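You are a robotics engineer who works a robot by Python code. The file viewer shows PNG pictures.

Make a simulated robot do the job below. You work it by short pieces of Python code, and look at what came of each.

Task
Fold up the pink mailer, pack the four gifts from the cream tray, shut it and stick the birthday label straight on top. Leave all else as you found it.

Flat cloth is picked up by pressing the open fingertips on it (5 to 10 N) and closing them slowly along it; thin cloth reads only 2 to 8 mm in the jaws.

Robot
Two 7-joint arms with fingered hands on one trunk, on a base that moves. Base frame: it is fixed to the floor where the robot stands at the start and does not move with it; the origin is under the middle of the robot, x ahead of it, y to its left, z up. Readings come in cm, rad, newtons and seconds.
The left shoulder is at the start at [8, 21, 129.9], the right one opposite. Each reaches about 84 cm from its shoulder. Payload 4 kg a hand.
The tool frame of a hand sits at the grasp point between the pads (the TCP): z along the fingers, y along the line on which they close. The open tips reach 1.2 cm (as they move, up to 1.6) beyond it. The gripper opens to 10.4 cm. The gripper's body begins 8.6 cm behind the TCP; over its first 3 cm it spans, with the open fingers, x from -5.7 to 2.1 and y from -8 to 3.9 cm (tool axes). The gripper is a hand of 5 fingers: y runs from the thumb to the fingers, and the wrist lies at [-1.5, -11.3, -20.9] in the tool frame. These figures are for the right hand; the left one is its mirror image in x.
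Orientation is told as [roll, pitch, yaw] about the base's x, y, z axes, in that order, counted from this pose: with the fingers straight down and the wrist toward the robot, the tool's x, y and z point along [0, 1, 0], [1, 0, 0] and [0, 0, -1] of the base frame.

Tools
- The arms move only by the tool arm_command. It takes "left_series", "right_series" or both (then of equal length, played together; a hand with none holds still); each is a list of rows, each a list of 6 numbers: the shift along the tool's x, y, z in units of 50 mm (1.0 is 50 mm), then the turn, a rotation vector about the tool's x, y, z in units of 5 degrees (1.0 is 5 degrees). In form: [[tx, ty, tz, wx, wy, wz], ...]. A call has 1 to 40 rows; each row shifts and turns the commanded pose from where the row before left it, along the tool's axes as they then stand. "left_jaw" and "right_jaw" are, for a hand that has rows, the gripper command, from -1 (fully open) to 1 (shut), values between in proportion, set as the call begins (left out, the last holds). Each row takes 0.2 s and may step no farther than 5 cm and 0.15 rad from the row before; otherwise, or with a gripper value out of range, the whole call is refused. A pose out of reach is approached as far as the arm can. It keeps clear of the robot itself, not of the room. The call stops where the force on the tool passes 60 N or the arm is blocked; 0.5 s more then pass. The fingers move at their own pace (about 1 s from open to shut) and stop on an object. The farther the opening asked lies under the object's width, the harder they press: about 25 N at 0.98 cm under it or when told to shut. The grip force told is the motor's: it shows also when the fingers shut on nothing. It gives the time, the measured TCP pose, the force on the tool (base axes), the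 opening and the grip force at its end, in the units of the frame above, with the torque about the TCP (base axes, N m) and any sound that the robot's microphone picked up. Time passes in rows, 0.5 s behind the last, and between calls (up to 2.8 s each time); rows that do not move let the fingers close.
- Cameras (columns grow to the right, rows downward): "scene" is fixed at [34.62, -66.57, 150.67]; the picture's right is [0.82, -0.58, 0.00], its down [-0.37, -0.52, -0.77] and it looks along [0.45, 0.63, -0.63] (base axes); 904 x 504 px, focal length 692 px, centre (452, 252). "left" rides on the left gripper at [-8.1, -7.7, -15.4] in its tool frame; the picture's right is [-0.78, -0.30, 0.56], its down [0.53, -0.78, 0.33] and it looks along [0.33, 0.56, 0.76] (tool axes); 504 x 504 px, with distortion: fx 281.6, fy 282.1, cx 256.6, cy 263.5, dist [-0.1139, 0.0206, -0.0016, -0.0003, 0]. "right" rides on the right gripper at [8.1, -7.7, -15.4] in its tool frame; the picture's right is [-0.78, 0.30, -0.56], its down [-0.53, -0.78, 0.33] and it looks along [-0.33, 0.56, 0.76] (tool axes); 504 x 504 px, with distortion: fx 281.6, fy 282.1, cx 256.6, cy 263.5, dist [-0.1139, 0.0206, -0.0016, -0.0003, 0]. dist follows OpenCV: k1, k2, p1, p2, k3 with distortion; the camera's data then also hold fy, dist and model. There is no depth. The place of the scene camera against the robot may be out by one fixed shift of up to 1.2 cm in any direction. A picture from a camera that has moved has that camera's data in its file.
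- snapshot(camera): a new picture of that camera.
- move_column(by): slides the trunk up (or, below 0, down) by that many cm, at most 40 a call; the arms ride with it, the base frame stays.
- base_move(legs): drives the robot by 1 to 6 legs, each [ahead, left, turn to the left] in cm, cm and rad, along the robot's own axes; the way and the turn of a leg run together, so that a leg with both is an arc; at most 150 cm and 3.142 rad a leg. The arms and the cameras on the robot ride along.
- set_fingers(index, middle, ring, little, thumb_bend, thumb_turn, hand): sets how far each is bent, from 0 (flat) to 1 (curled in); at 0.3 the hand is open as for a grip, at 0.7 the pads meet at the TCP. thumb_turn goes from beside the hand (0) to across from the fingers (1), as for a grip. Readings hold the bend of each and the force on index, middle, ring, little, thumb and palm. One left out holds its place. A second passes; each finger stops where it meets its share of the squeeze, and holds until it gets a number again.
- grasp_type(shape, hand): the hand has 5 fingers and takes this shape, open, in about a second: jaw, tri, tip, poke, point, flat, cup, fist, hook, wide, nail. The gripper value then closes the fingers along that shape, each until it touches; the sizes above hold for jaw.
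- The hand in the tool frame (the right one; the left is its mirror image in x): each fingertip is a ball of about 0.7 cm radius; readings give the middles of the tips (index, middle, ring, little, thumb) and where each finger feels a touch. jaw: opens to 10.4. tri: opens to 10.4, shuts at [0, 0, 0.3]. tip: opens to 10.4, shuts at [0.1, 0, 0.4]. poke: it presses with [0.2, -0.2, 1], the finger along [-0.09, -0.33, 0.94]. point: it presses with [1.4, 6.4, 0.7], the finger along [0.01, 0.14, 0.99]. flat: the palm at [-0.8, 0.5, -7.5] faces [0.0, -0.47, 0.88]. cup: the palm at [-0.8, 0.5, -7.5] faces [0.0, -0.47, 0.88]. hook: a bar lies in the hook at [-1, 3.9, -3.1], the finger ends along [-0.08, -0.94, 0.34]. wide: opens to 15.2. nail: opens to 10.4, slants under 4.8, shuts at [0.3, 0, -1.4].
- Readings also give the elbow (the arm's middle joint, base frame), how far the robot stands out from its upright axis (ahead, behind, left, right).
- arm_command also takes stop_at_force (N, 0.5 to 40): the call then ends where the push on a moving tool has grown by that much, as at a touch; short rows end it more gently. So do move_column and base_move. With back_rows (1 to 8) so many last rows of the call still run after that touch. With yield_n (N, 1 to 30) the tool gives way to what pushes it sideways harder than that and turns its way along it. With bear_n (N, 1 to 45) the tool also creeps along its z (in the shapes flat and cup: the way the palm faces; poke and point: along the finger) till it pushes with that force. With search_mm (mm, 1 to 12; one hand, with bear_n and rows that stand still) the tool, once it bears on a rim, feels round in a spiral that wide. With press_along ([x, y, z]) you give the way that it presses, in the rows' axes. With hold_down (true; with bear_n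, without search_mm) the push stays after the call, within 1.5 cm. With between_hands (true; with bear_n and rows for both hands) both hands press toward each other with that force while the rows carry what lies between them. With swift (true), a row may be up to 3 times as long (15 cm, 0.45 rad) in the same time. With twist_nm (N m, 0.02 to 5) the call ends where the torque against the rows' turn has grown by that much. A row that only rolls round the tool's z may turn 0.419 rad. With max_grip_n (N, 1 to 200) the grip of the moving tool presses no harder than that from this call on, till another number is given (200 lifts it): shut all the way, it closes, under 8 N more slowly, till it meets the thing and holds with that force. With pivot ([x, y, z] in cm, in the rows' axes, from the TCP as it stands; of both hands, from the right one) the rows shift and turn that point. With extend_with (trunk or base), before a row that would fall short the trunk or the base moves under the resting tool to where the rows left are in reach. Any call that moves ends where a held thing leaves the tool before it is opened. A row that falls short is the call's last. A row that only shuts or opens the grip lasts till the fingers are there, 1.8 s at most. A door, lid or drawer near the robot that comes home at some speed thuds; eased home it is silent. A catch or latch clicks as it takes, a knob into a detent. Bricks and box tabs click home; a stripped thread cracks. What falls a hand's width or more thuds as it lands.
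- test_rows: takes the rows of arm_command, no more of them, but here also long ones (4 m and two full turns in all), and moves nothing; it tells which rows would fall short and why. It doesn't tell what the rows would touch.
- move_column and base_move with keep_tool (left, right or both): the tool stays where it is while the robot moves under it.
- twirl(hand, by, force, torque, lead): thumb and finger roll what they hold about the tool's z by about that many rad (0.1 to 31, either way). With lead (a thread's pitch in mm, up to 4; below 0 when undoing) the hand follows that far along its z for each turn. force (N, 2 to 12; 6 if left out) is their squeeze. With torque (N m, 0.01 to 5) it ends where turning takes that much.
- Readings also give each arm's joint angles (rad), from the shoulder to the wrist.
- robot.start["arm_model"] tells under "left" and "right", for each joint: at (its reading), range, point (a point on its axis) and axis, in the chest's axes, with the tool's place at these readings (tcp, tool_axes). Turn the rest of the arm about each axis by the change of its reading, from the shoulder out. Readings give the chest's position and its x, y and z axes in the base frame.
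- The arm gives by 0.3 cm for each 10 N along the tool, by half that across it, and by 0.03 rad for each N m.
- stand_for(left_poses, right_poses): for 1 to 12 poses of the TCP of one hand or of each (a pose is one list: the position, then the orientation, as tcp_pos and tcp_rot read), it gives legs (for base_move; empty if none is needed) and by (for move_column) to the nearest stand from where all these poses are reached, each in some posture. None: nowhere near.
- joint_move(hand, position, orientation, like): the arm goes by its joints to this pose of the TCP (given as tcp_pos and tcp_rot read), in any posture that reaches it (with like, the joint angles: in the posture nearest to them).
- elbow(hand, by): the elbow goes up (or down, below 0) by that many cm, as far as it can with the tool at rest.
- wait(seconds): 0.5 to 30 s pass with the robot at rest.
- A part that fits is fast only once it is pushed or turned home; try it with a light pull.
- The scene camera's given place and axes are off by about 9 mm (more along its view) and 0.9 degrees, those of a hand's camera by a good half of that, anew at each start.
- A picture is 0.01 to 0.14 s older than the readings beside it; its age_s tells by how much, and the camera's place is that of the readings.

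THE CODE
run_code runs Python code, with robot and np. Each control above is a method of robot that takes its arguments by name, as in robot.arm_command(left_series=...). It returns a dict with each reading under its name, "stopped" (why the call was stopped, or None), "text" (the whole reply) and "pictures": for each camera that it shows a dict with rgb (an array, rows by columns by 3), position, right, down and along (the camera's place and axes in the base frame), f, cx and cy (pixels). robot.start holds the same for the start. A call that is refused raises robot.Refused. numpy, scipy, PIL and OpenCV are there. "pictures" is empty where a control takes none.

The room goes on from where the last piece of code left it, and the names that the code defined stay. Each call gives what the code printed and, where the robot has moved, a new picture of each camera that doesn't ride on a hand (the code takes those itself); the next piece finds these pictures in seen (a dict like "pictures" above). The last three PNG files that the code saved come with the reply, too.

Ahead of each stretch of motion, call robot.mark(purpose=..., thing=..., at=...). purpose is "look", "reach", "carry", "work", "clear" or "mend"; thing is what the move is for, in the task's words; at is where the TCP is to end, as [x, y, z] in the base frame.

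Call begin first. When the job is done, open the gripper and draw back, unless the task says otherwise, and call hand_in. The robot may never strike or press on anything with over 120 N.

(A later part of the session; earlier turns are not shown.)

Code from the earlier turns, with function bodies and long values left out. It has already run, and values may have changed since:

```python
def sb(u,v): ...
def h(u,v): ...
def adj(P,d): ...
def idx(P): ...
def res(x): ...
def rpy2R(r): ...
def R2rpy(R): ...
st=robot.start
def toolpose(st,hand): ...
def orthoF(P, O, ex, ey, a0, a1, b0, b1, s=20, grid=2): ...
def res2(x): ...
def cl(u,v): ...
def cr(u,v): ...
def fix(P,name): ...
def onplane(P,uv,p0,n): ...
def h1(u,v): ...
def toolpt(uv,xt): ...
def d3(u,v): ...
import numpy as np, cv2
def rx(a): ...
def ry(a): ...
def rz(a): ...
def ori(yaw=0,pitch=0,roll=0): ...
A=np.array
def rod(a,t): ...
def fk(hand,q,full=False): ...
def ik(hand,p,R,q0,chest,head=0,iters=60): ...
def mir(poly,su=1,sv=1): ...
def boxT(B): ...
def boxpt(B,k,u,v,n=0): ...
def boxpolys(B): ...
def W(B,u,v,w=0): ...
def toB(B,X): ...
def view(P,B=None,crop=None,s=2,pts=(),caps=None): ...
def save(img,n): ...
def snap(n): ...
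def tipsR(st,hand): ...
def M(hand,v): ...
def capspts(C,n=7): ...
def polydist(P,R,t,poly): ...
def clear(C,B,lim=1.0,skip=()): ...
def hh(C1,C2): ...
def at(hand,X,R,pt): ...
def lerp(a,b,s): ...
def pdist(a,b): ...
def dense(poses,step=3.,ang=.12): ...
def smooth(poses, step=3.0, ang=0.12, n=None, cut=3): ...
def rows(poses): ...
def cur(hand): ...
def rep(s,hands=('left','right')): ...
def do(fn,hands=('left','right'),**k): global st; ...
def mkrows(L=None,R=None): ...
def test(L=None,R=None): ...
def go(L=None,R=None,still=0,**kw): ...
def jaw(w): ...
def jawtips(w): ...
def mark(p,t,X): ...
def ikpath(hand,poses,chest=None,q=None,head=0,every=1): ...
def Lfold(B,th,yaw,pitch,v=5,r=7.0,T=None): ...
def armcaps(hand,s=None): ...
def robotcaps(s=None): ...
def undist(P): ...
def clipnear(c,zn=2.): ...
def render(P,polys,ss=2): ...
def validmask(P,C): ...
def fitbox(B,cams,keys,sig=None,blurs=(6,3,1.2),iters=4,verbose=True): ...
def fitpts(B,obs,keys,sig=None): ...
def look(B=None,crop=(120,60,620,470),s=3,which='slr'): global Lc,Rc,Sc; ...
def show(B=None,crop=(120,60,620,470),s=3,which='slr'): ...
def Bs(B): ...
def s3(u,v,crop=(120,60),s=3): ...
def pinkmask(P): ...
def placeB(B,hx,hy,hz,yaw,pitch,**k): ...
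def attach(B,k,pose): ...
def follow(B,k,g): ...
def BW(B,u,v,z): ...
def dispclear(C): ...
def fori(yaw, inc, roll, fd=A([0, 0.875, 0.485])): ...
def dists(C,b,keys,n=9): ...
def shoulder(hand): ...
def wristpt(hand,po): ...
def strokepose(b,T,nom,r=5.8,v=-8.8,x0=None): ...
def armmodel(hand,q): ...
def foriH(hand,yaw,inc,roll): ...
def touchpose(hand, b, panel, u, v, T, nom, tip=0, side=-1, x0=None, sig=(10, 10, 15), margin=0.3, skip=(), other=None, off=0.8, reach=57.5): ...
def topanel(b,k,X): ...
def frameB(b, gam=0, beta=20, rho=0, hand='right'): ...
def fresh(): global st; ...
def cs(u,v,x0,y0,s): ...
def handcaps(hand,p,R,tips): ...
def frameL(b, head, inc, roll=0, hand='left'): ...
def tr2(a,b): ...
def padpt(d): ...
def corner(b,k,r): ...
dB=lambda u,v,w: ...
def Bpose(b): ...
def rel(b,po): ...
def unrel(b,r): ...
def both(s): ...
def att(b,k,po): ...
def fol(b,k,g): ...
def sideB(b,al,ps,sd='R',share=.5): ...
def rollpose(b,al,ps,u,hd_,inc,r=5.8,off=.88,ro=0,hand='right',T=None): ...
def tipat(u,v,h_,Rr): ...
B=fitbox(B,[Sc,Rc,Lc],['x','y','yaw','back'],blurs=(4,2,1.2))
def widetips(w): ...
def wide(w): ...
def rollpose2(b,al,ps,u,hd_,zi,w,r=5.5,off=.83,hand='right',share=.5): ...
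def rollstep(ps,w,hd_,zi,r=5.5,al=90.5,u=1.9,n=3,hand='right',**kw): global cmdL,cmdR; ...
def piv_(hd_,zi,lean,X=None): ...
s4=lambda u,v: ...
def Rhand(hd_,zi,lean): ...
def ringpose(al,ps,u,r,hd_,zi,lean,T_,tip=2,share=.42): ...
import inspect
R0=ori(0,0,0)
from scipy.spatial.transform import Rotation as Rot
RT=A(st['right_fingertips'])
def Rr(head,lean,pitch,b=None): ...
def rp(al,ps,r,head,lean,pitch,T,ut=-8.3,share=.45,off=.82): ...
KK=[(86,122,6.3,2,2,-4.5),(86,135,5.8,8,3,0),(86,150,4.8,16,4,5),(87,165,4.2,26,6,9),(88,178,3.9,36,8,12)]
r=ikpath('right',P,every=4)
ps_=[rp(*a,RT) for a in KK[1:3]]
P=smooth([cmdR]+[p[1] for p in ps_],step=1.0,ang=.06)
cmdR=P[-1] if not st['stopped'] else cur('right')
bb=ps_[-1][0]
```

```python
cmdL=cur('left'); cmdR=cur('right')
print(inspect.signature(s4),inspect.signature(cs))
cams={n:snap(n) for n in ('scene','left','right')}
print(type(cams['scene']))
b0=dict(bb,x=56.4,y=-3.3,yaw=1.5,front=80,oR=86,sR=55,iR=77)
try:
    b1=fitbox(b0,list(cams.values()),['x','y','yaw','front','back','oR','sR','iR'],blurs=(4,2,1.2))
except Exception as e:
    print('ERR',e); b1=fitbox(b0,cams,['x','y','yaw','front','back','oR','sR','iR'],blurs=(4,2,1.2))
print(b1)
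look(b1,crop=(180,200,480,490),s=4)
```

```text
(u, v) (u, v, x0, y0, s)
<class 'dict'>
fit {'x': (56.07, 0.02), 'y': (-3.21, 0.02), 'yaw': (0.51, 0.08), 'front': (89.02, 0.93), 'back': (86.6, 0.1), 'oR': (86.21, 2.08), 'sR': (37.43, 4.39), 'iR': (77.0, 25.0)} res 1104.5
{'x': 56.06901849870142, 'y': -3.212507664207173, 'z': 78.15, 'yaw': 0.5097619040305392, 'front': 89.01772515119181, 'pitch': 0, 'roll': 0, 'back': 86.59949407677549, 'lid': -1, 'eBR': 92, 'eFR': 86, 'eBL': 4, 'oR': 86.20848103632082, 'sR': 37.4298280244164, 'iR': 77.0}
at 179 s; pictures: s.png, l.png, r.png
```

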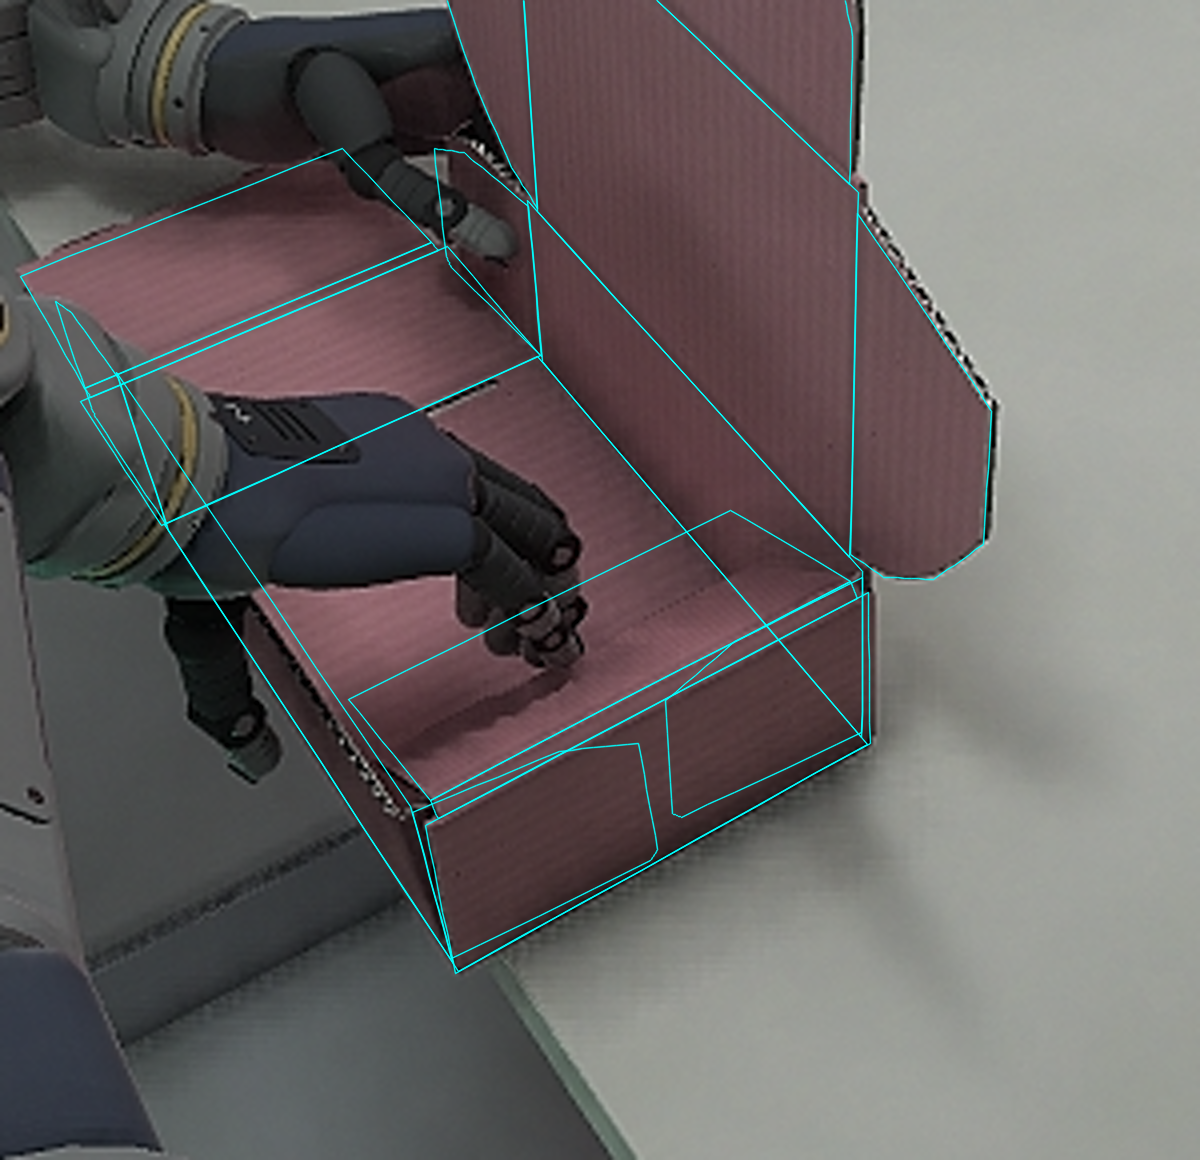

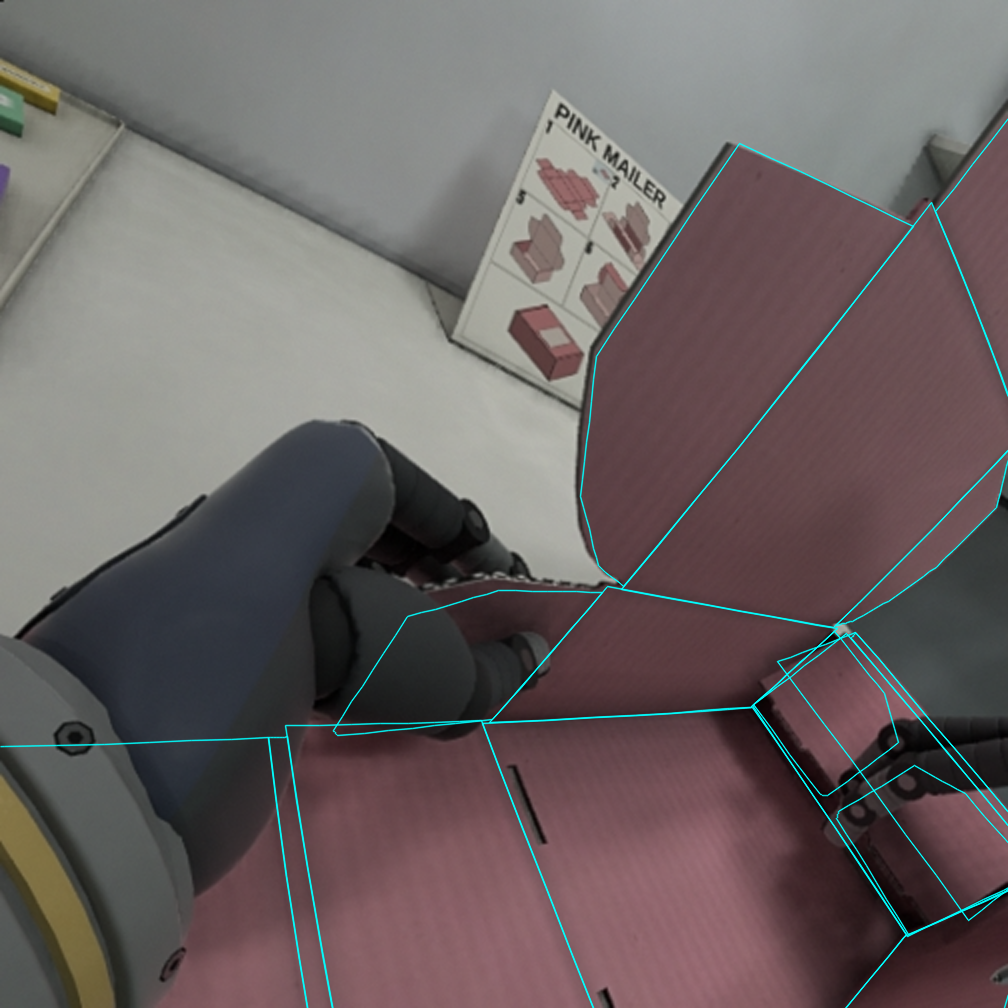

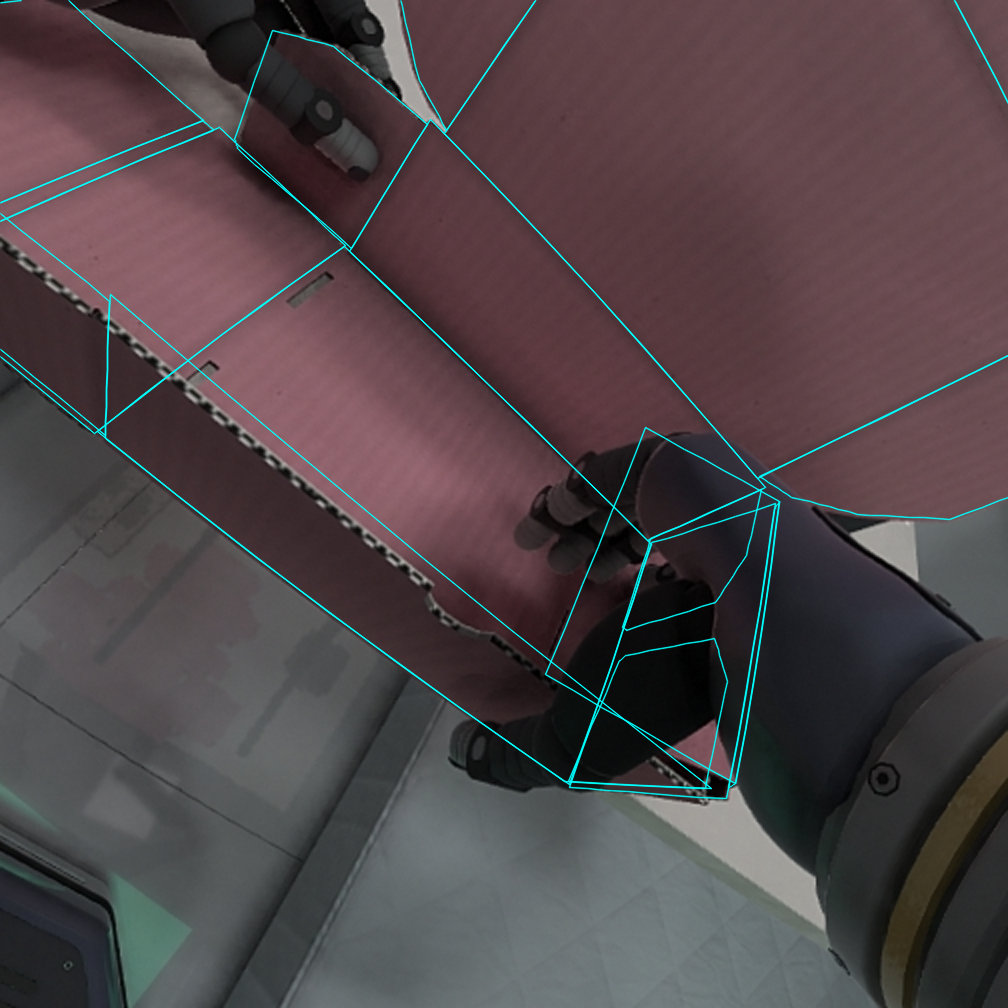

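```python
B=dict(B,x=56.1,y=-3.24,yaw=0.6,front=85,back=86.6)
RT=A(st['right_fingertips'])
bb=sideB(B,86,130,'R',.45)
pc,Rc=cur('right')
print(np.round([toB(B,pc+Rc@t) for t in RT],1).tolist())
print(np.round([topanel(bb,'iR',pc+Rc@t)+[0,19.9,0] for t in RT[:4]],2).tolist())
def rq(al,ps,r,ur,head,lean,pitch,T,share=.45,off=.82,hand='right'):
    b=sideB(B,al,ps,'R',share); R=Rr(head,lean,pitch)
    en=boxpt(b,'iR',0,0,1)-boxpt(b,'iR',0,0,0)
    k=int(np.argmax([(R@t)@en for t in T[:4]]))
    p=boxpt(b,'iR',0,-19.9-r,-off)-R@T[k]
    p=p+dB(ur-toB(B,p+R@T[2])[0],0,0)
    return b,(p,R),k
KK=[(86,137,5.6,-1.3,20,3,0),(86,141,5.0,-1.6,38,4,0),(86,144,4.8,-1.5,55,4,-2),(86,146,4.8,-1.0,72,3,-4),(86,148,4.8,-0.6,87,1,-5)]
for a in KK:
    b,po,k=rq(*a,RT)
    print(a,k,np.round([toB(B,po[0]+po[1]@t) for t in RT],1).tolist())
    print('   ',np.round([topanel(b,'iR',po[0]+po[1]@t)[1:]+[19.9,0] for t in RT[:4]],1).tolist(),clear(handcaps('right',*po,RT),b,.8))
P=smooth([cmdR]+[rq(*a,RT)[1] for a in KK],step=1.5,ang=.11)
print(len(P)); r=ikpath('right',P,every=4)
```

```text
[[-1.7, -2.4, 4.2], [-1.5, -4.1, 4.3], [-1.0, -5.7, 4.7], [-0.8, -7.2, 6.2], [-9.8, -3.9, 4.4]]
[[-1.75, -9.7, -2.24], [-1.46, -8.26, -1.27], [-0.95, -6.76, -0.72], [-0.8, -4.7, -0.99]]
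(86, 137, 5.6, -1.3, 20, 3, 0) 2 [[-2.9, -3.9, 4.4], [-2.2, -5.5, 4.4], [-1.3, -6.9, 4.9], [-0.8, -8.3, 6.3], [-10.3, -7.4, 4.7]]
    [[-8.1, -2.5], [-6.9, -1.4], [-5.6, -0.8], [-3.6, -0.9]] [('iR', 'ring3', 0.02)]
(86, 141, 5.0, -1.6, 38, 4, 0) 2 [[-4.0, -5.2, 4.5], [-2.9, -6.5, 4.5], [-1.6, -7.5, 5.0], [-0.6, -8.7, 6.4], [-10.0, -10.8, 5.0]]
    [[-7.0, -2.2], [-6.0, -1.3], [-5.0, -0.8], [-3.2, -1.0]] [('iR', 'ring3', 0.02)]
(86, 144, 4.8, -1.5, 55, 4, -2) 2 [[-4.5, -6.3, 4.4], [-3.0, -7.2, 4.5], [-1.5, -7.8, 4.9], [-0.2, -8.7, 6.3], [-8.6, -13.4, 4.8]]
    [[-6.2, -1.7], [-5.5, -1.0], [-4.8, -0.8], [-3.2, -1.1]] [('iR', 'ring3', 0.02)]
(86, 146, 4.8, -1.0, 72, 3, -4) 1 [[-4.3, -7.5, 4.8], [-2.6, -7.9, 4.8], [-1.0, -8.1, 5.2], [0.5, -8.6, 6.6], [-6.2, -15.5, 4.7]]
    [[-5.1, -1.2], [-4.8, -0.8], [-4.4, -0.9], [-3.0, -1.4]] [('iR', 'mid3', 0.02)]
(86, 148, 4.8, -0.6, 87, 1, -5) 0 [[-4.0, -8.0, 4.7], [-2.2, -8.0, 4.7], [-0.6, -7.8, 5.0], [1.0, -8.0, 6.4], [-3.7, -16.2, 4.2]]
    [[-4.8, -0.8], [-4.8, -0.8], [-4.6, -1.3], [-3.4, -1.9]] [('iR', 'idx3', 0.02)]
16
0 e 0.0 q [ 0.56  1.28 -1.65  1.87  0.65 -1.4   1.24] elb [ 34. -38. 103.] wr [ 39.  -9. 104.]
4 e 0.0 q [ 0.8   1.29 -1.65  1.91  0.85 -1.14  0.71] elb [ 29. -43. 103.] wr [ 40. -15. 104.]
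8 e 0.0 q [ 0.94  1.34 -1.65  1.81  1.3  -0.93 -0.03] elb [ 26. -46. 105.] wr [ 44. -22. 104.]
12 e 0.0 q [ 0.93  1.29 -1.56  1.53  1.77 -1.08 -0.84] elb [ 26. -45. 103.] wr [ 50. -27. 104.]
15 e 0.03 q [ 0.84  1.26 -1.49  1.33  1.9  -1.25 -1.16] elb [ 28. -44. 102.] wr [ 54. -28. 103.]
at 179 s; pictures: none, as the robot has not moved
```

```python
P=smooth([cmdR]+[rq(*a,RT)[1] for a in KK[:3]],step=1.2,ang=.11)
Lp=(cmdL[0]+A([0,0,-.13]),cmdL[1])
PL=[cmdL]+[Lp]*(len(P)-1)
mark('work','pink mailer right inner wall',P[-1][0])
go(L=PL,R=P)
cmdR=P[-1] if not st['stopped'] else cur('right'); cmdL=Lp if not st['stopped'] else cur('left')
bb=rq(*KK[2],RT)[0]
print(st['right_fingertips'],st['right_touch'],st['right_finger forces'],st['left_ft_force'])
look(bb,crop=(180,200,480,490),s=4,which='sl')
```

```text
t 181.1 stopped: None
  left p [63.7, 9.8, 83.2] rpy [-74.7  -7.4   1.4] F [0.2, -1.5, 4.0] w 0.0 ff [12.8, 6.0, 0.7, 0.1, 20.0, 0.0] elb [24.42, 16.96, 85.26] q [-0.2   0.56  0.74  1.09  1.08 -1.31 -0.27]
  right p [49.79, -13.08, 83.24] rpy [-2.6  1.  55.6] F [0.0, 2.1, 1.6] w 6.81 ff [0.1, 0.1, 1.6, 0.1, 0.0, 0.0] elb [25.7, -46.5, 106.58] q [ 0.95  1.4  -1.69  1.79  1.42 -0.87 -0.15]
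  > left_touch: [[-0.67, 0.08, 0.28], [1.11, -0.25, 0.26], [2.66, -0.43, -0.02], -, [0.17, -0.43, 0.26]]
  > right_touch: [-, -, [-3.18, 4.1, 0.72], -, -]
  > left joints allow a turn about the tool's z of: [0.873, -2.269]
  > right joints allow a turn about the tool's z of: [2.793, -2.967]
  err left [-0.15 -0.24  0.17] 0.1
  err right [-0.12  0.1   0.15] 0.5
[[0.61, 3.99, 0.39], [-1.14, 4.1, 0.4], [-2.84, 4.11, 0.09], [-4.32, 4.44, -1.33], [-0.08, -4.2, 0.28]] [None, None, [-3.18, 4.1, 0.72], None, None] [0.1, 0.1, 1.6, 0.1, 0.0, 0.0] [0.2, -1.5, 4.0]
at 181 s; pictures: scene, s.png, l.png
```

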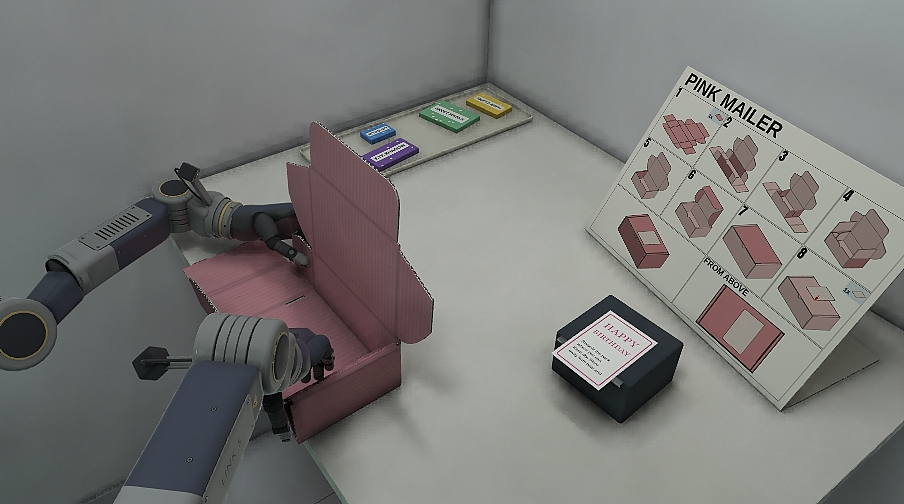

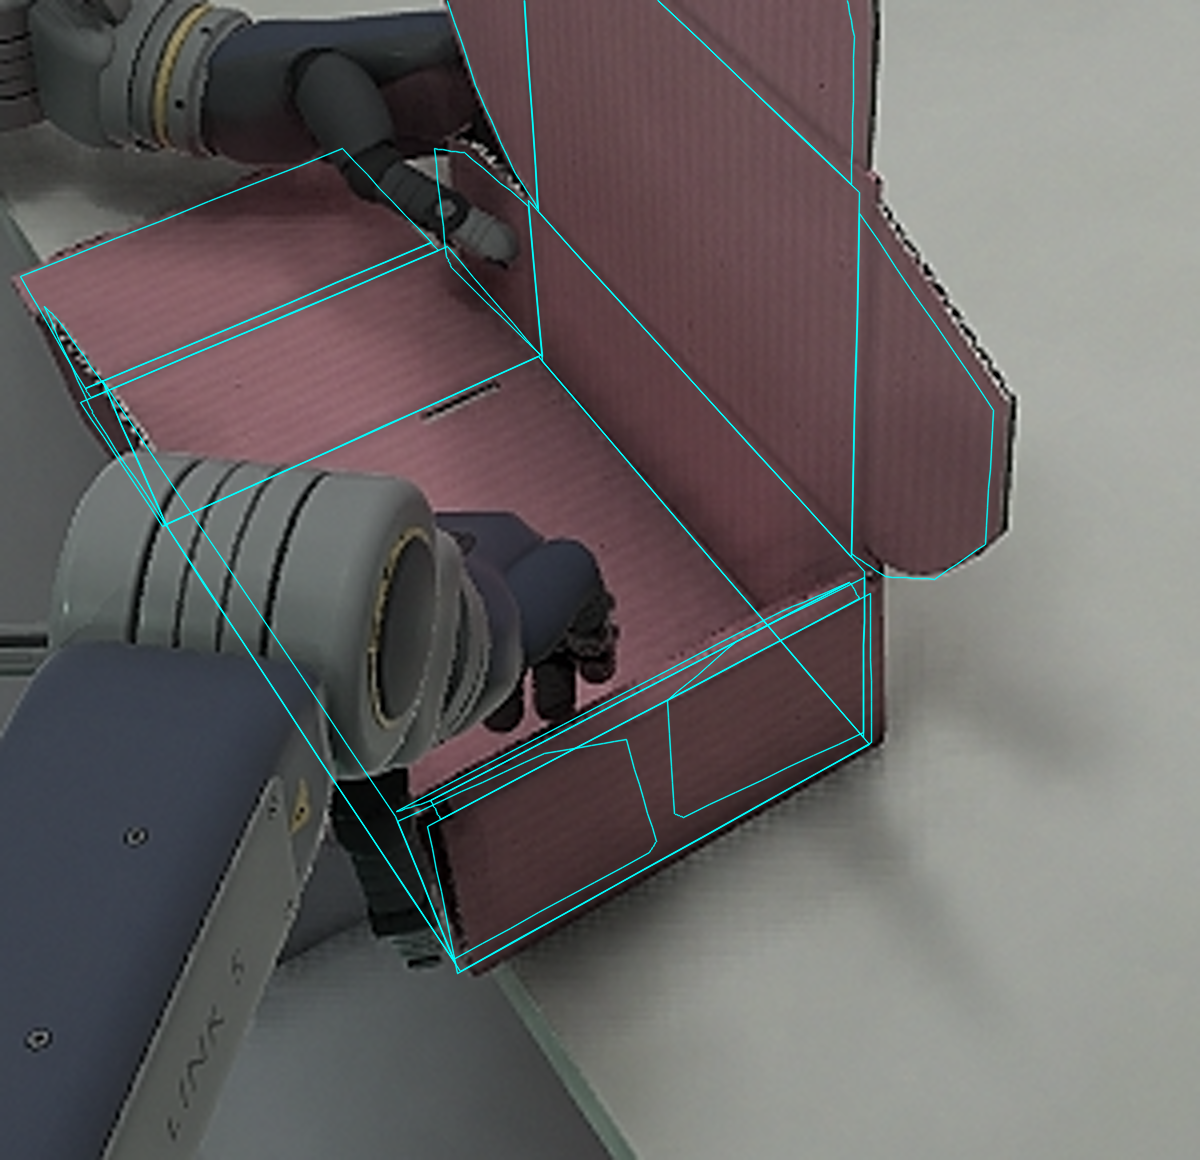

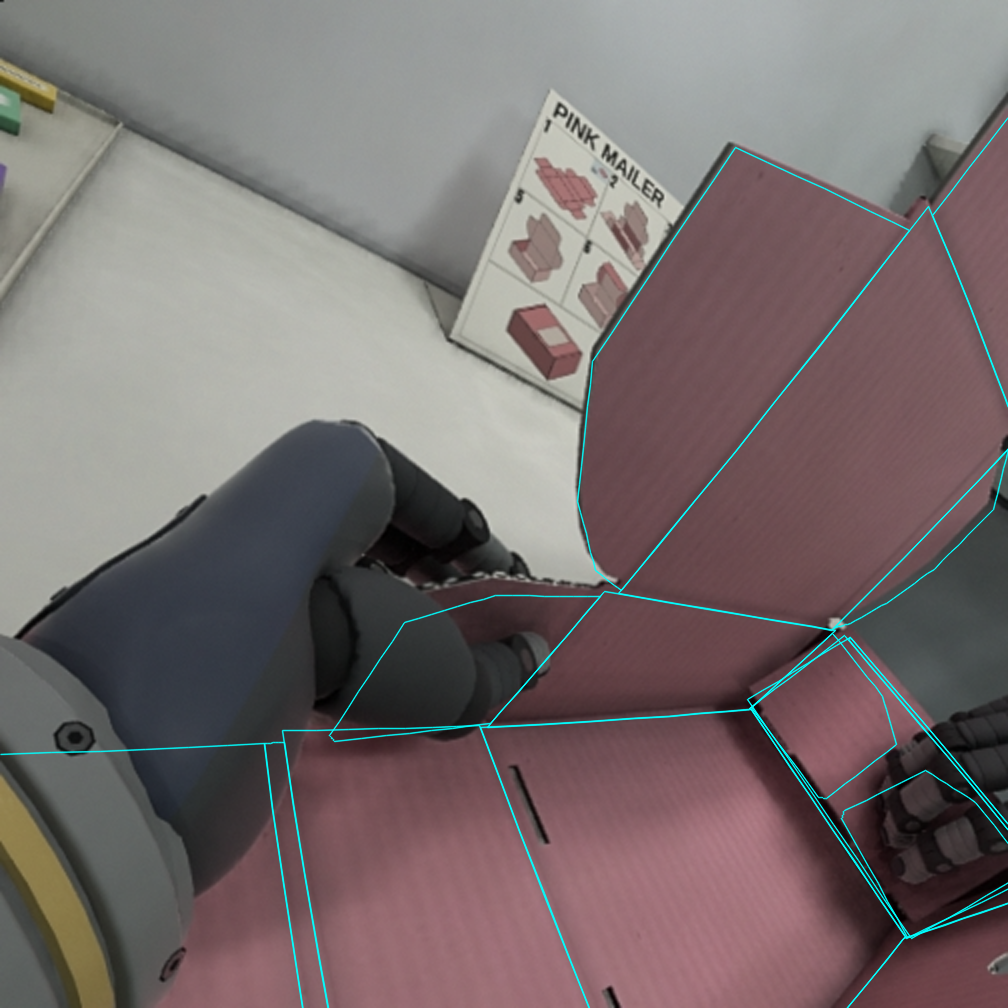

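```python
b1=fitbox(dict(bb,x=56.3,y=-3.42,yaw=1.5),[snap('scene'),snap('left')],['x','y','yaw','back'],blurs=(3,1.2))
B=dict(B,x=b1['x'],y=b1['y'],yaw=b1['yaw'],back=b1['back'])
K2=[(86,146,4.8,-1.0,72,3,-3),(86,149,4.8,-0.6,87,1,-3)]
P=smooth([cmdR]+[rq(*a,RT)[1] for a in K2],step=1.2,ang=.11)
fin=(W(B,-3.2,-11.3,4.3),Rr(89,0,0))
mark('work','pink mailer right inner wall',fin[0])
go(R=P); cmdR=P[-1] if not st['stopped'] else cur('right')
print(st['right_fingertips'],st['right_finger forces'],st['left_ft_force'])
pc,Rc=cur('right'); print(np.round([toB(B,pc+Rc@A(t)) for t in st['right_fingertips']],1).tolist(),toB(B,pc))
bb=rq(*K2[-1],RT)[0]
look(bb,crop=(180,200,480,490),s=4,which='slr')
```

```text
fit {'x': (56.5, 0.03), 'y': (-3.4, 0.02), 'yaw': (1.79, 0.1), 'back': (87.03, 0.11)} res 517.7
t 183.3 stopped: None
  right p [53.18, -15.61, 83.05] rpy [-0.3 -2.2 88.7] F [0.4, 0.8, 0.8] w 6.85 ff [0.2, 1.0, 0.4, 0.1, 0.1, 0.0] elb [28.76, -43.56, 103.78] q [ 0.82  1.32 -1.52  1.31  1.93 -1.24 -1.18]
  > left_touch: [[-0.74, 0.09, 0.32], [1.13, -0.27, 0.16], [2.74, -0.59, -0.02], -, [0.24, -0.43, 0.29]]
  > right_touch: [-, [-1.12, 3.66, 0.69], [-2.9, 3.71, 0.42], -, -]
  > right joints allow a turn about the tool's z of: [3.665, -2.094]
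  err right [-0.14  0.    0.06] 0.3
[[0.61, 3.99, 0.39], [-1.19, 4.26, 0.38], [-2.84, 4.11, 0.09], [-4.32, 4.44, -1.33], [-0.08, -4.2, 0.28]] [0.2, 1.0, 0.4, 0.1, 0.1, 0.0] [0.0, -0.4, 4.0]
[[-4.1, -8.1, 4.7], [-2.3, -7.9, 4.7], [-0.6, -8.2, 5.0], [0.8, -8.0, 6.4], [-3.8, -16.3, 4.5]] [ -3.7 -12.1   4.9]
at 183 s; pictures: scene, s.png, l.png, r.png
```

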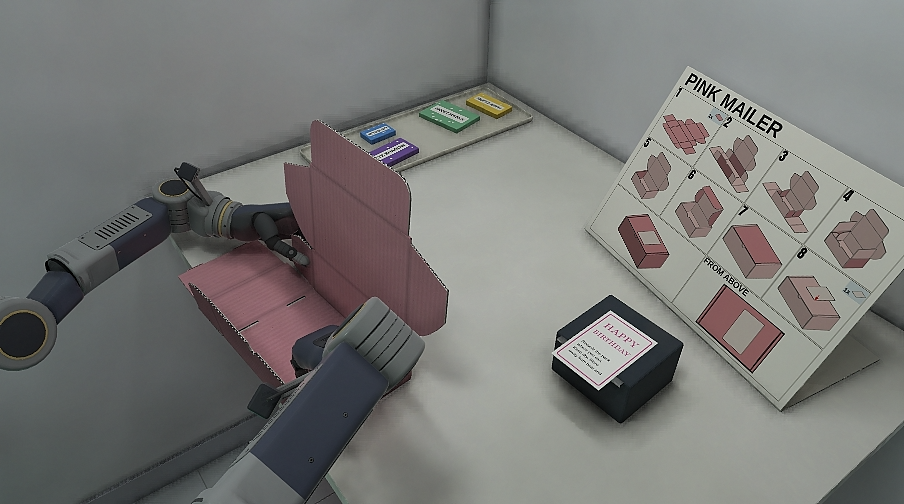

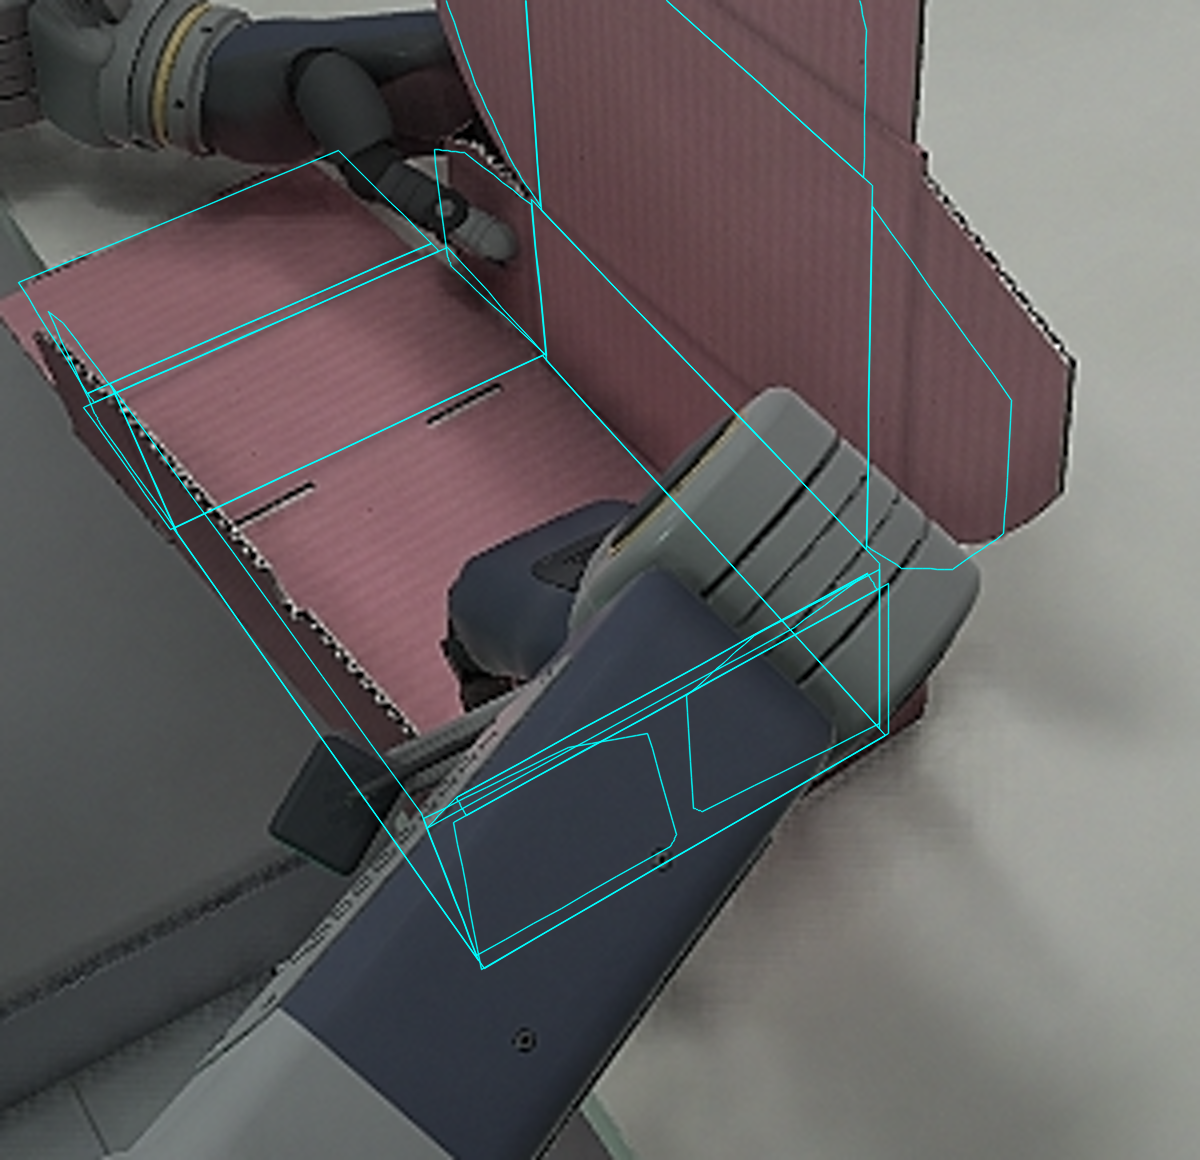

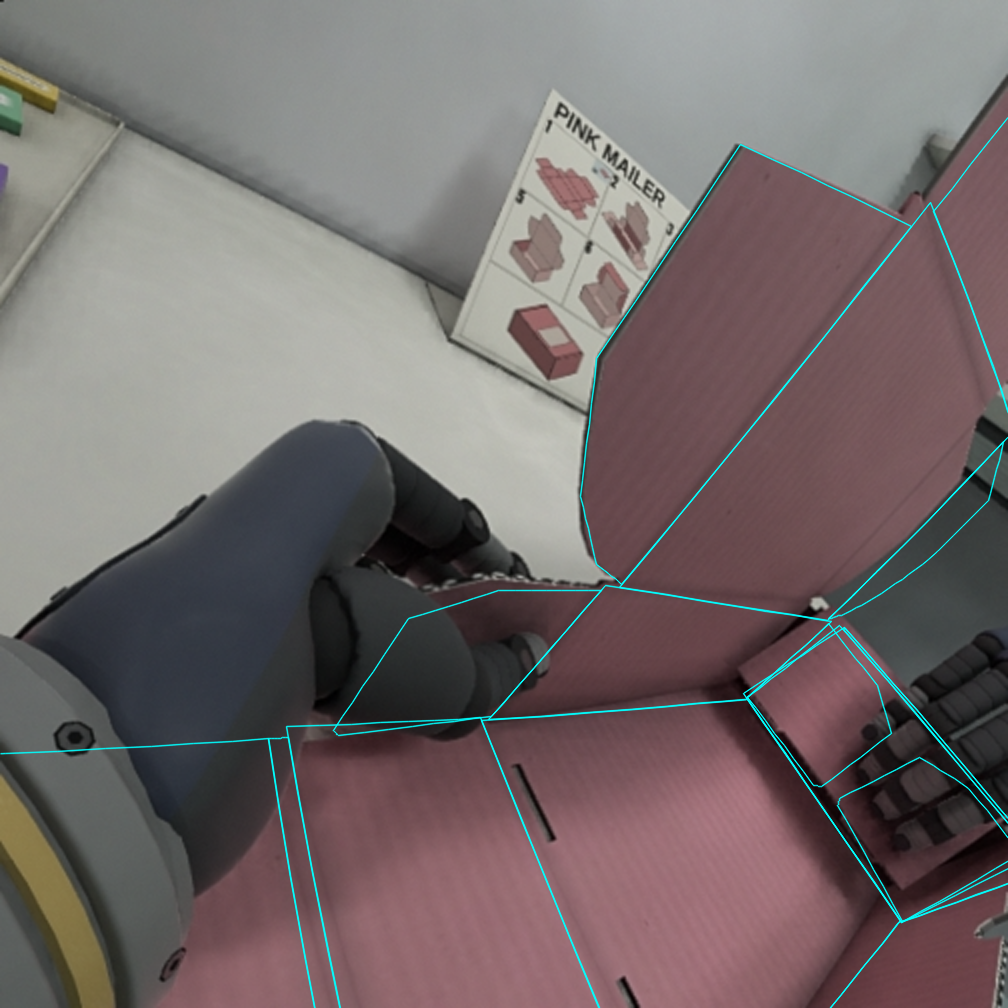

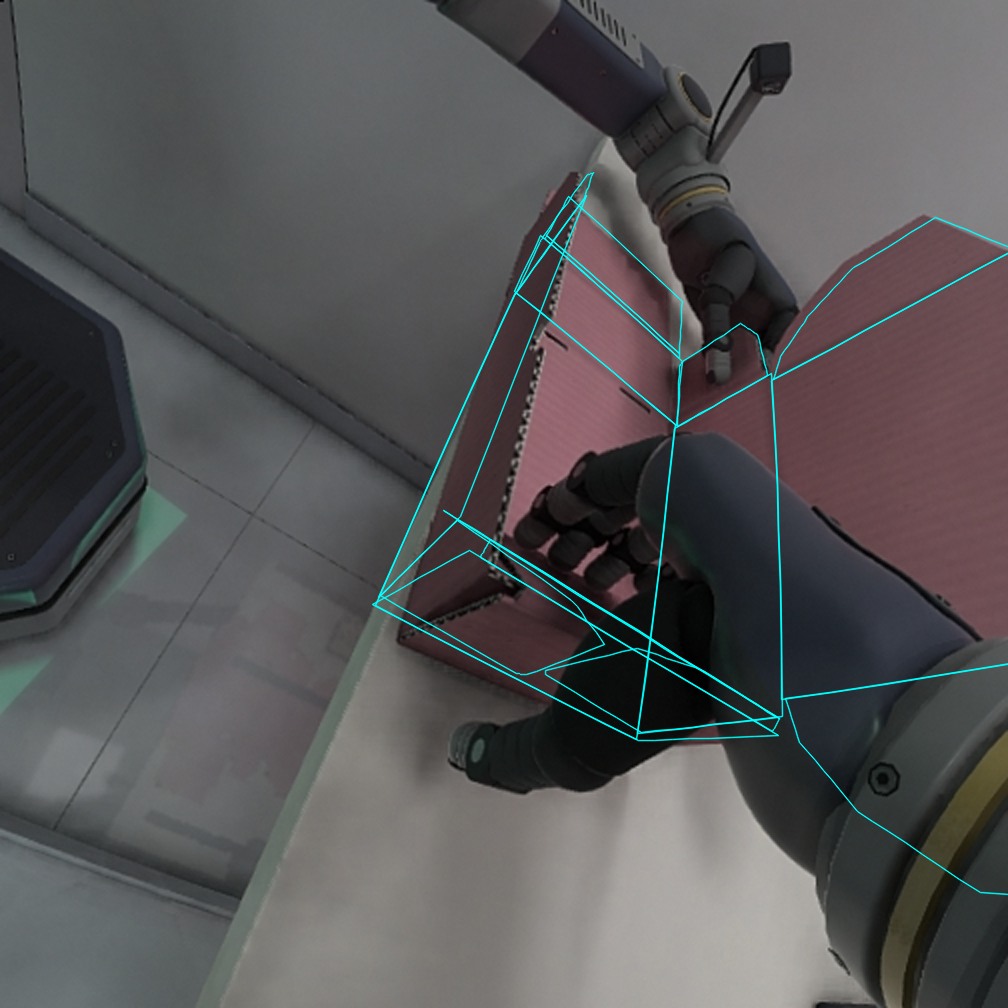

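```python
cams=[snap('scene'),snap('left'),snap('right')]
b1=fitbox(dict(bb,x=57.3,y=-3.9,yaw=5.8,sR=63,iR=78),cams,['x','y','yaw','back','front'],blurs=(4,2,1.2))
B=dict(B,x=b1['x'],y=b1['y'],yaw=b1['yaw'],back=b1['back'],front=b1['front'])
pc,Rc=cur('right'); print(np.round([toB(B,pc+Rc@A(t)) for t in st['right_fingertips']],1).tolist(),toB(B,pc))
for ps in (138,142,146):
    b=sideB(B,86,ps,'R',.45); print(ps,np.round([topanel(b,'iR',pc+Rc@A(t))+[0,19.9,0] for t in st['right_fingertips'][:4]],2).tolist())
look(b1,crop=(180,200,480,490),s=4,which='slr')
```

```text
fit {'x': (57.19, 0.03), 'y': (-3.89, 0.03), 'yaw': (5.96, 0.09), 'back': (86.23, 0.1), 'front': (87.53, 0.41)} res 851.0
[[-5.3, -7.2, 4.7], [-3.5, -7.2, 4.7], [-1.9, -7.5, 5.0], [-0.4, -7.4, 6.4], [-5.7, -15.4, 4.5]] [ -5.21 -11.24   4.9 ]
138 [[-5.31, -5.51, -0.54], [-3.49, -5.51, -0.59], [-1.87, -5.05, -0.54], [-0.38, -4.11, -1.64]]
142 [[-5.31, -5.44, -0.93], [-3.49, -5.44, -0.98], [-1.87, -4.98, -0.9], [-0.38, -3.97, -1.93]]
146 [[-5.31, -5.34, -1.31], [-3.49, -5.34, -1.36], [-1.87, -4.88, -1.25], [-0.38, -3.8, -2.2]]
at 183 s; pictures: s.png, l.png, r.png
```

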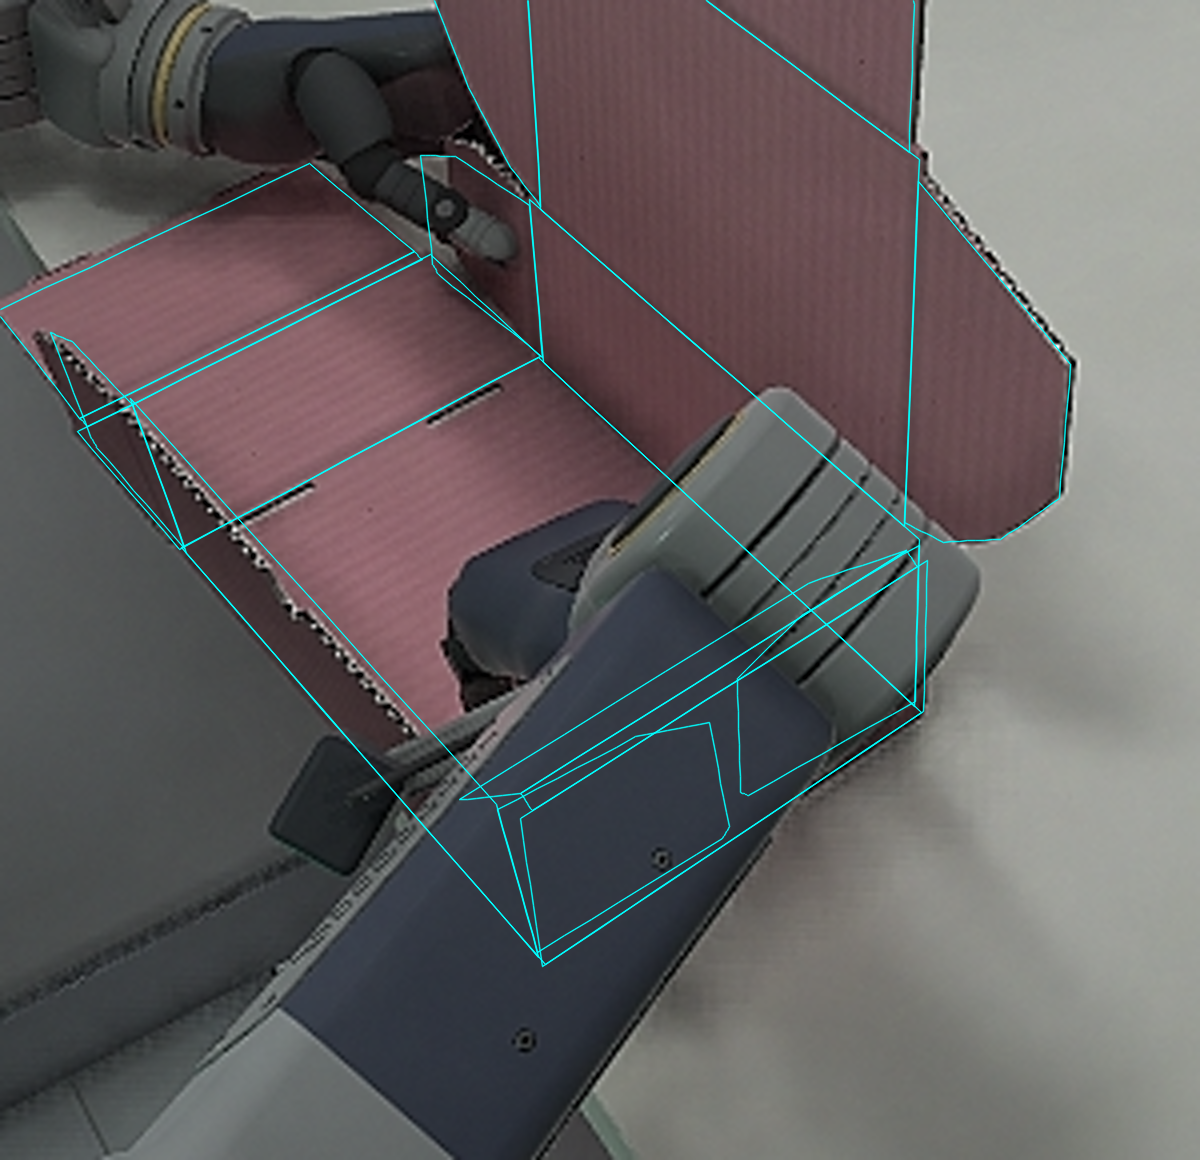

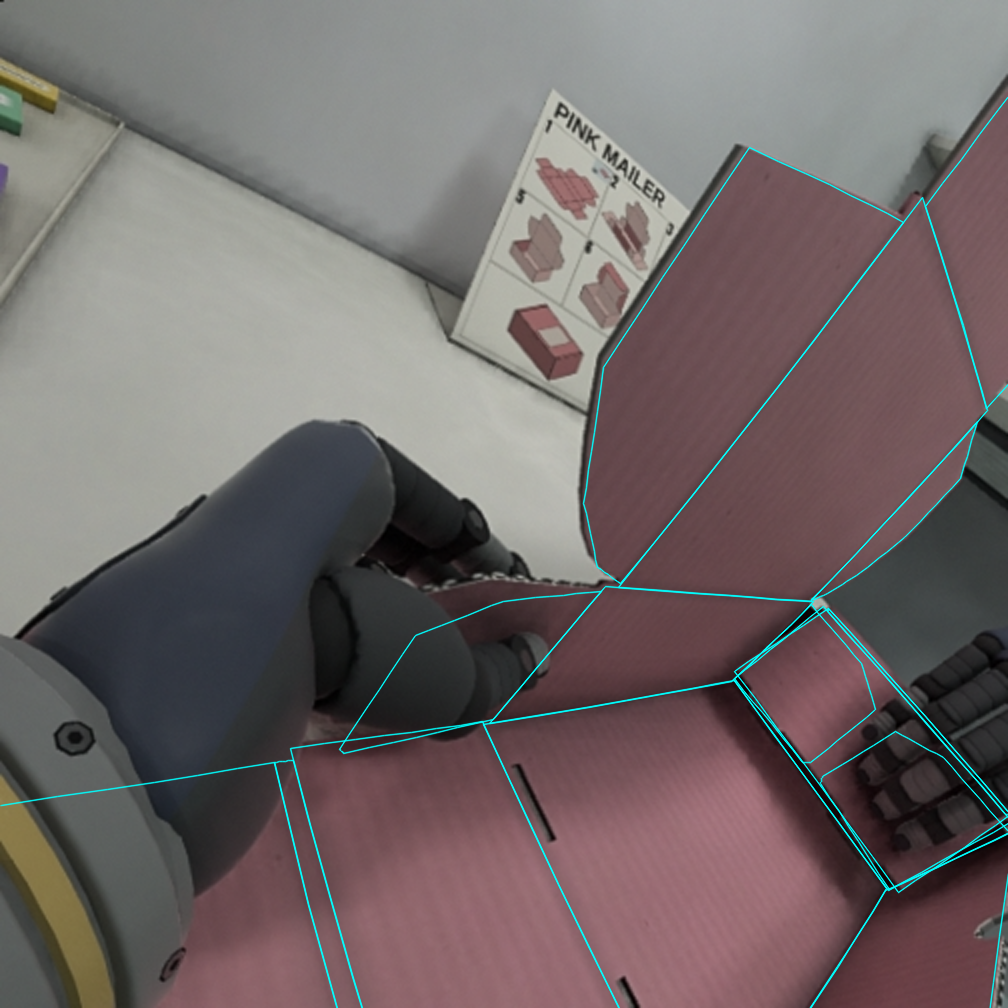

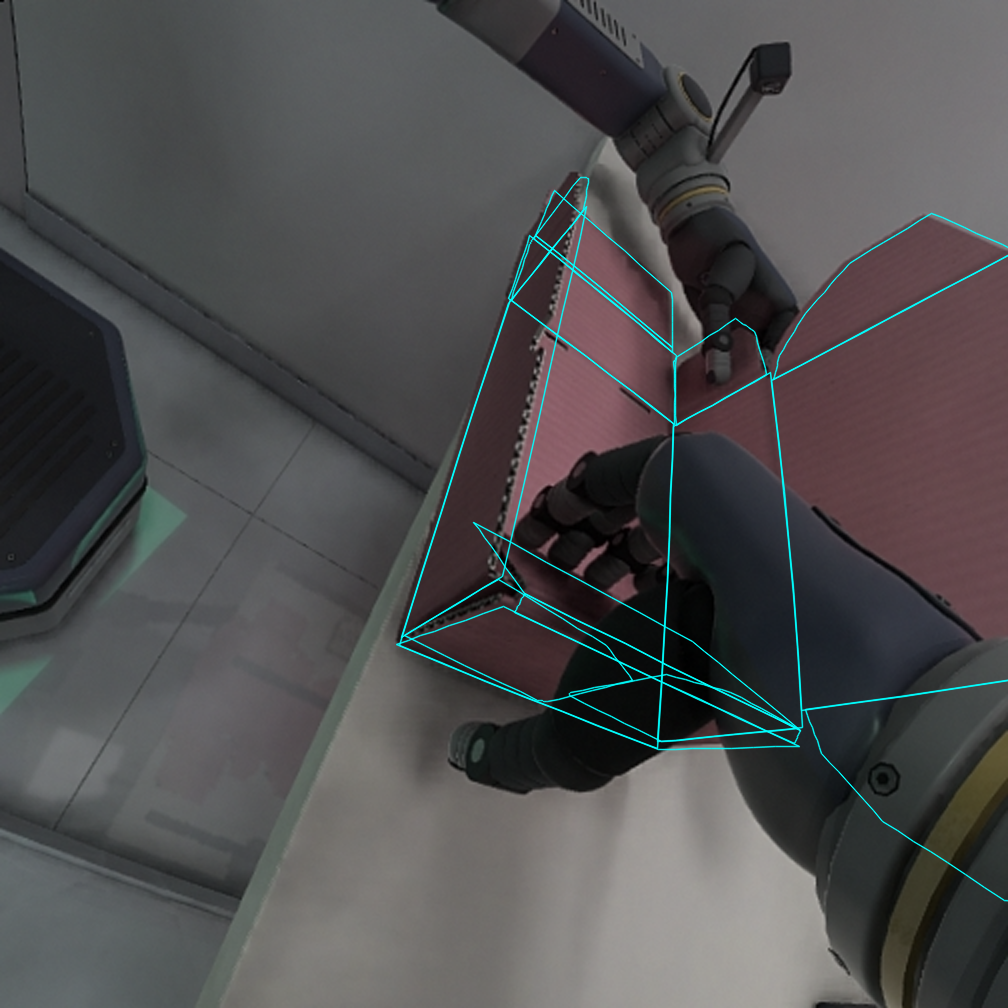

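```python
fin=(W(B,-4.8,-11.25,3.7),Rr(88,0,0))
P=[lerp(cmdR,fin,s) for s in (0,.35,.7,1,1,1,1)]
mark('work','pink mailer right inner wall',fin[0])
go(R=P,right_jaw=1,max_grip_n=18); cmdR=P[-1] if not st['stopped'] else cur('right')
print(st['text'][:1500])
pc,Rc=cur('right'); print(np.round([toB(B,pc+Rc@A(t)) for t in st['right_fingertips']],1).tolist(),toB(B,pc))
bb=sideB(B,90,180,'R',.5)
look(bb,crop=(180,200,480,490),s=4,which='lr')
```

```text
t 185.0 stopped: None
  right p [53.66, -15.55, 81.9] rpy [-0.3  0.2 93.9] F [0.0, 1.0, 0.7] w 5.56 ff [0.8, 0.4, 0.0, 0.1, 0.1, 0.0] elb [29.91, -42.34, 103.67] q [ 0.75  1.32 -1.52  1.24  1.92 -1.29 -1.26]
  > left_mean force: [-0.09, 0.33, 4.25]
  > left_touch: [[-0.67, 0.04, 0.26], [1.12, -0.19, 0.27], [2.75, -0.61, 0.05], -, [0.22, -0.46, 0.3]]
  > right_mean force: [-0.26, 1.02, 0.91]
  > right_touch: [[0.6, 3.68, 0.67], [-1.12, 3.67, 0.7], -, -, -]
  > right joints allow a turn about the tool's z of: [3.84, -1.92]
  err right [0.07 0.02 0.05] 0.4
time_s: 185.0
left_tcp_pos: [63.86, 9.84, 83.26]
left_tcp_rot: [-1.303, -0.13, 0.024]
left_ft_force: [0.1, -0.5, 4.2]
left_mean force: [-0.09, 0.33, 4.25]
left_wrist_torque: [-0.02, 0.04, 0.02]
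left_gripper_width: 0.0
left_finger_force: 19.9
left_shape: jaw
left_bend: [0.71, 0.71, 0.72, 0.71, 0.69, 1.0]
left_finger forces: [13.2, 6.0, 0.7, 0.0, 20.1, 0.0]
left_fingertips: [[-0.61, 0.44, 0.28], [1.18, 0.18, 0.29], [2.8, 0.04, -0.06], [4.31, 0.27, -1.2], [0.17, -0.71, 0.19]]
left_touch: [[-0.67, 0.04, 0.26], [1.12, -0.19, 0.27], [2.75, -0.61, 0.05], -, [0.22, -0.46, 0.3]]
left_joint angles: [-0.199, 0.564, 0.744, 1.094, 1.075, -1.309, -0.276]
left_elbow: [24.3, 16.77, 85.22]
right_tcp_pos: [53.66, -15.55, 81.9]
right_tcp_rot: [-0.005, 0.003, 1.638]
right_ft_force: [0.0, 1.0, 0.7]
right_mean force: [-0.26, 1.02, 0.91]
right_wrist_torque: [0.03, -0.03, 0.0]
right_gripper_width: 5.56
right_finger_force: 4.8
right_shape: wide
right_bend: [0.44, 0.43, 0.44, 0.52, 0.52, 1.0]
right_finger forces: [0.8, 0.4, 0.0, 0.1, 0.1, 0.0]
right_fingertips: [[0.6, 4.06, 0.34], [-1.13, 4.22, 0.3], [-2.75, 4.18, 0.01], [-4.28, 3.31, -1.23], [0.02, -2.69, 0.28]]
right_touch: [[0.6, 3.68, 0.67], [-1.12, 3.67, 0.7], -, -, -]
right_joint angles: [0.754, 1.319, -1.525, 1.243, 1.923, -1.286, -1.257]
right_elbow: [29.91, -42.34, 103.67]
right joints allow a turn about the tool's z of: [3.84, -1.92]
trunk travel left (down, up): [-48.7, 35.3]
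robot x, y, heading: [2.35, 0.23, -0.002]
stands out: [65.9, 27.0
[[-5.2, -7.2, 3.4], [-3.4, -7.1, 3.4], [-1.8, -7.2, 3.7], [-0.3, -8.1, 5.0], [-4.8, -13.9, 3.5]] [ -4.73 -11.23   3.75]
at 186 s; pictures: scene, l.png, r.png
```

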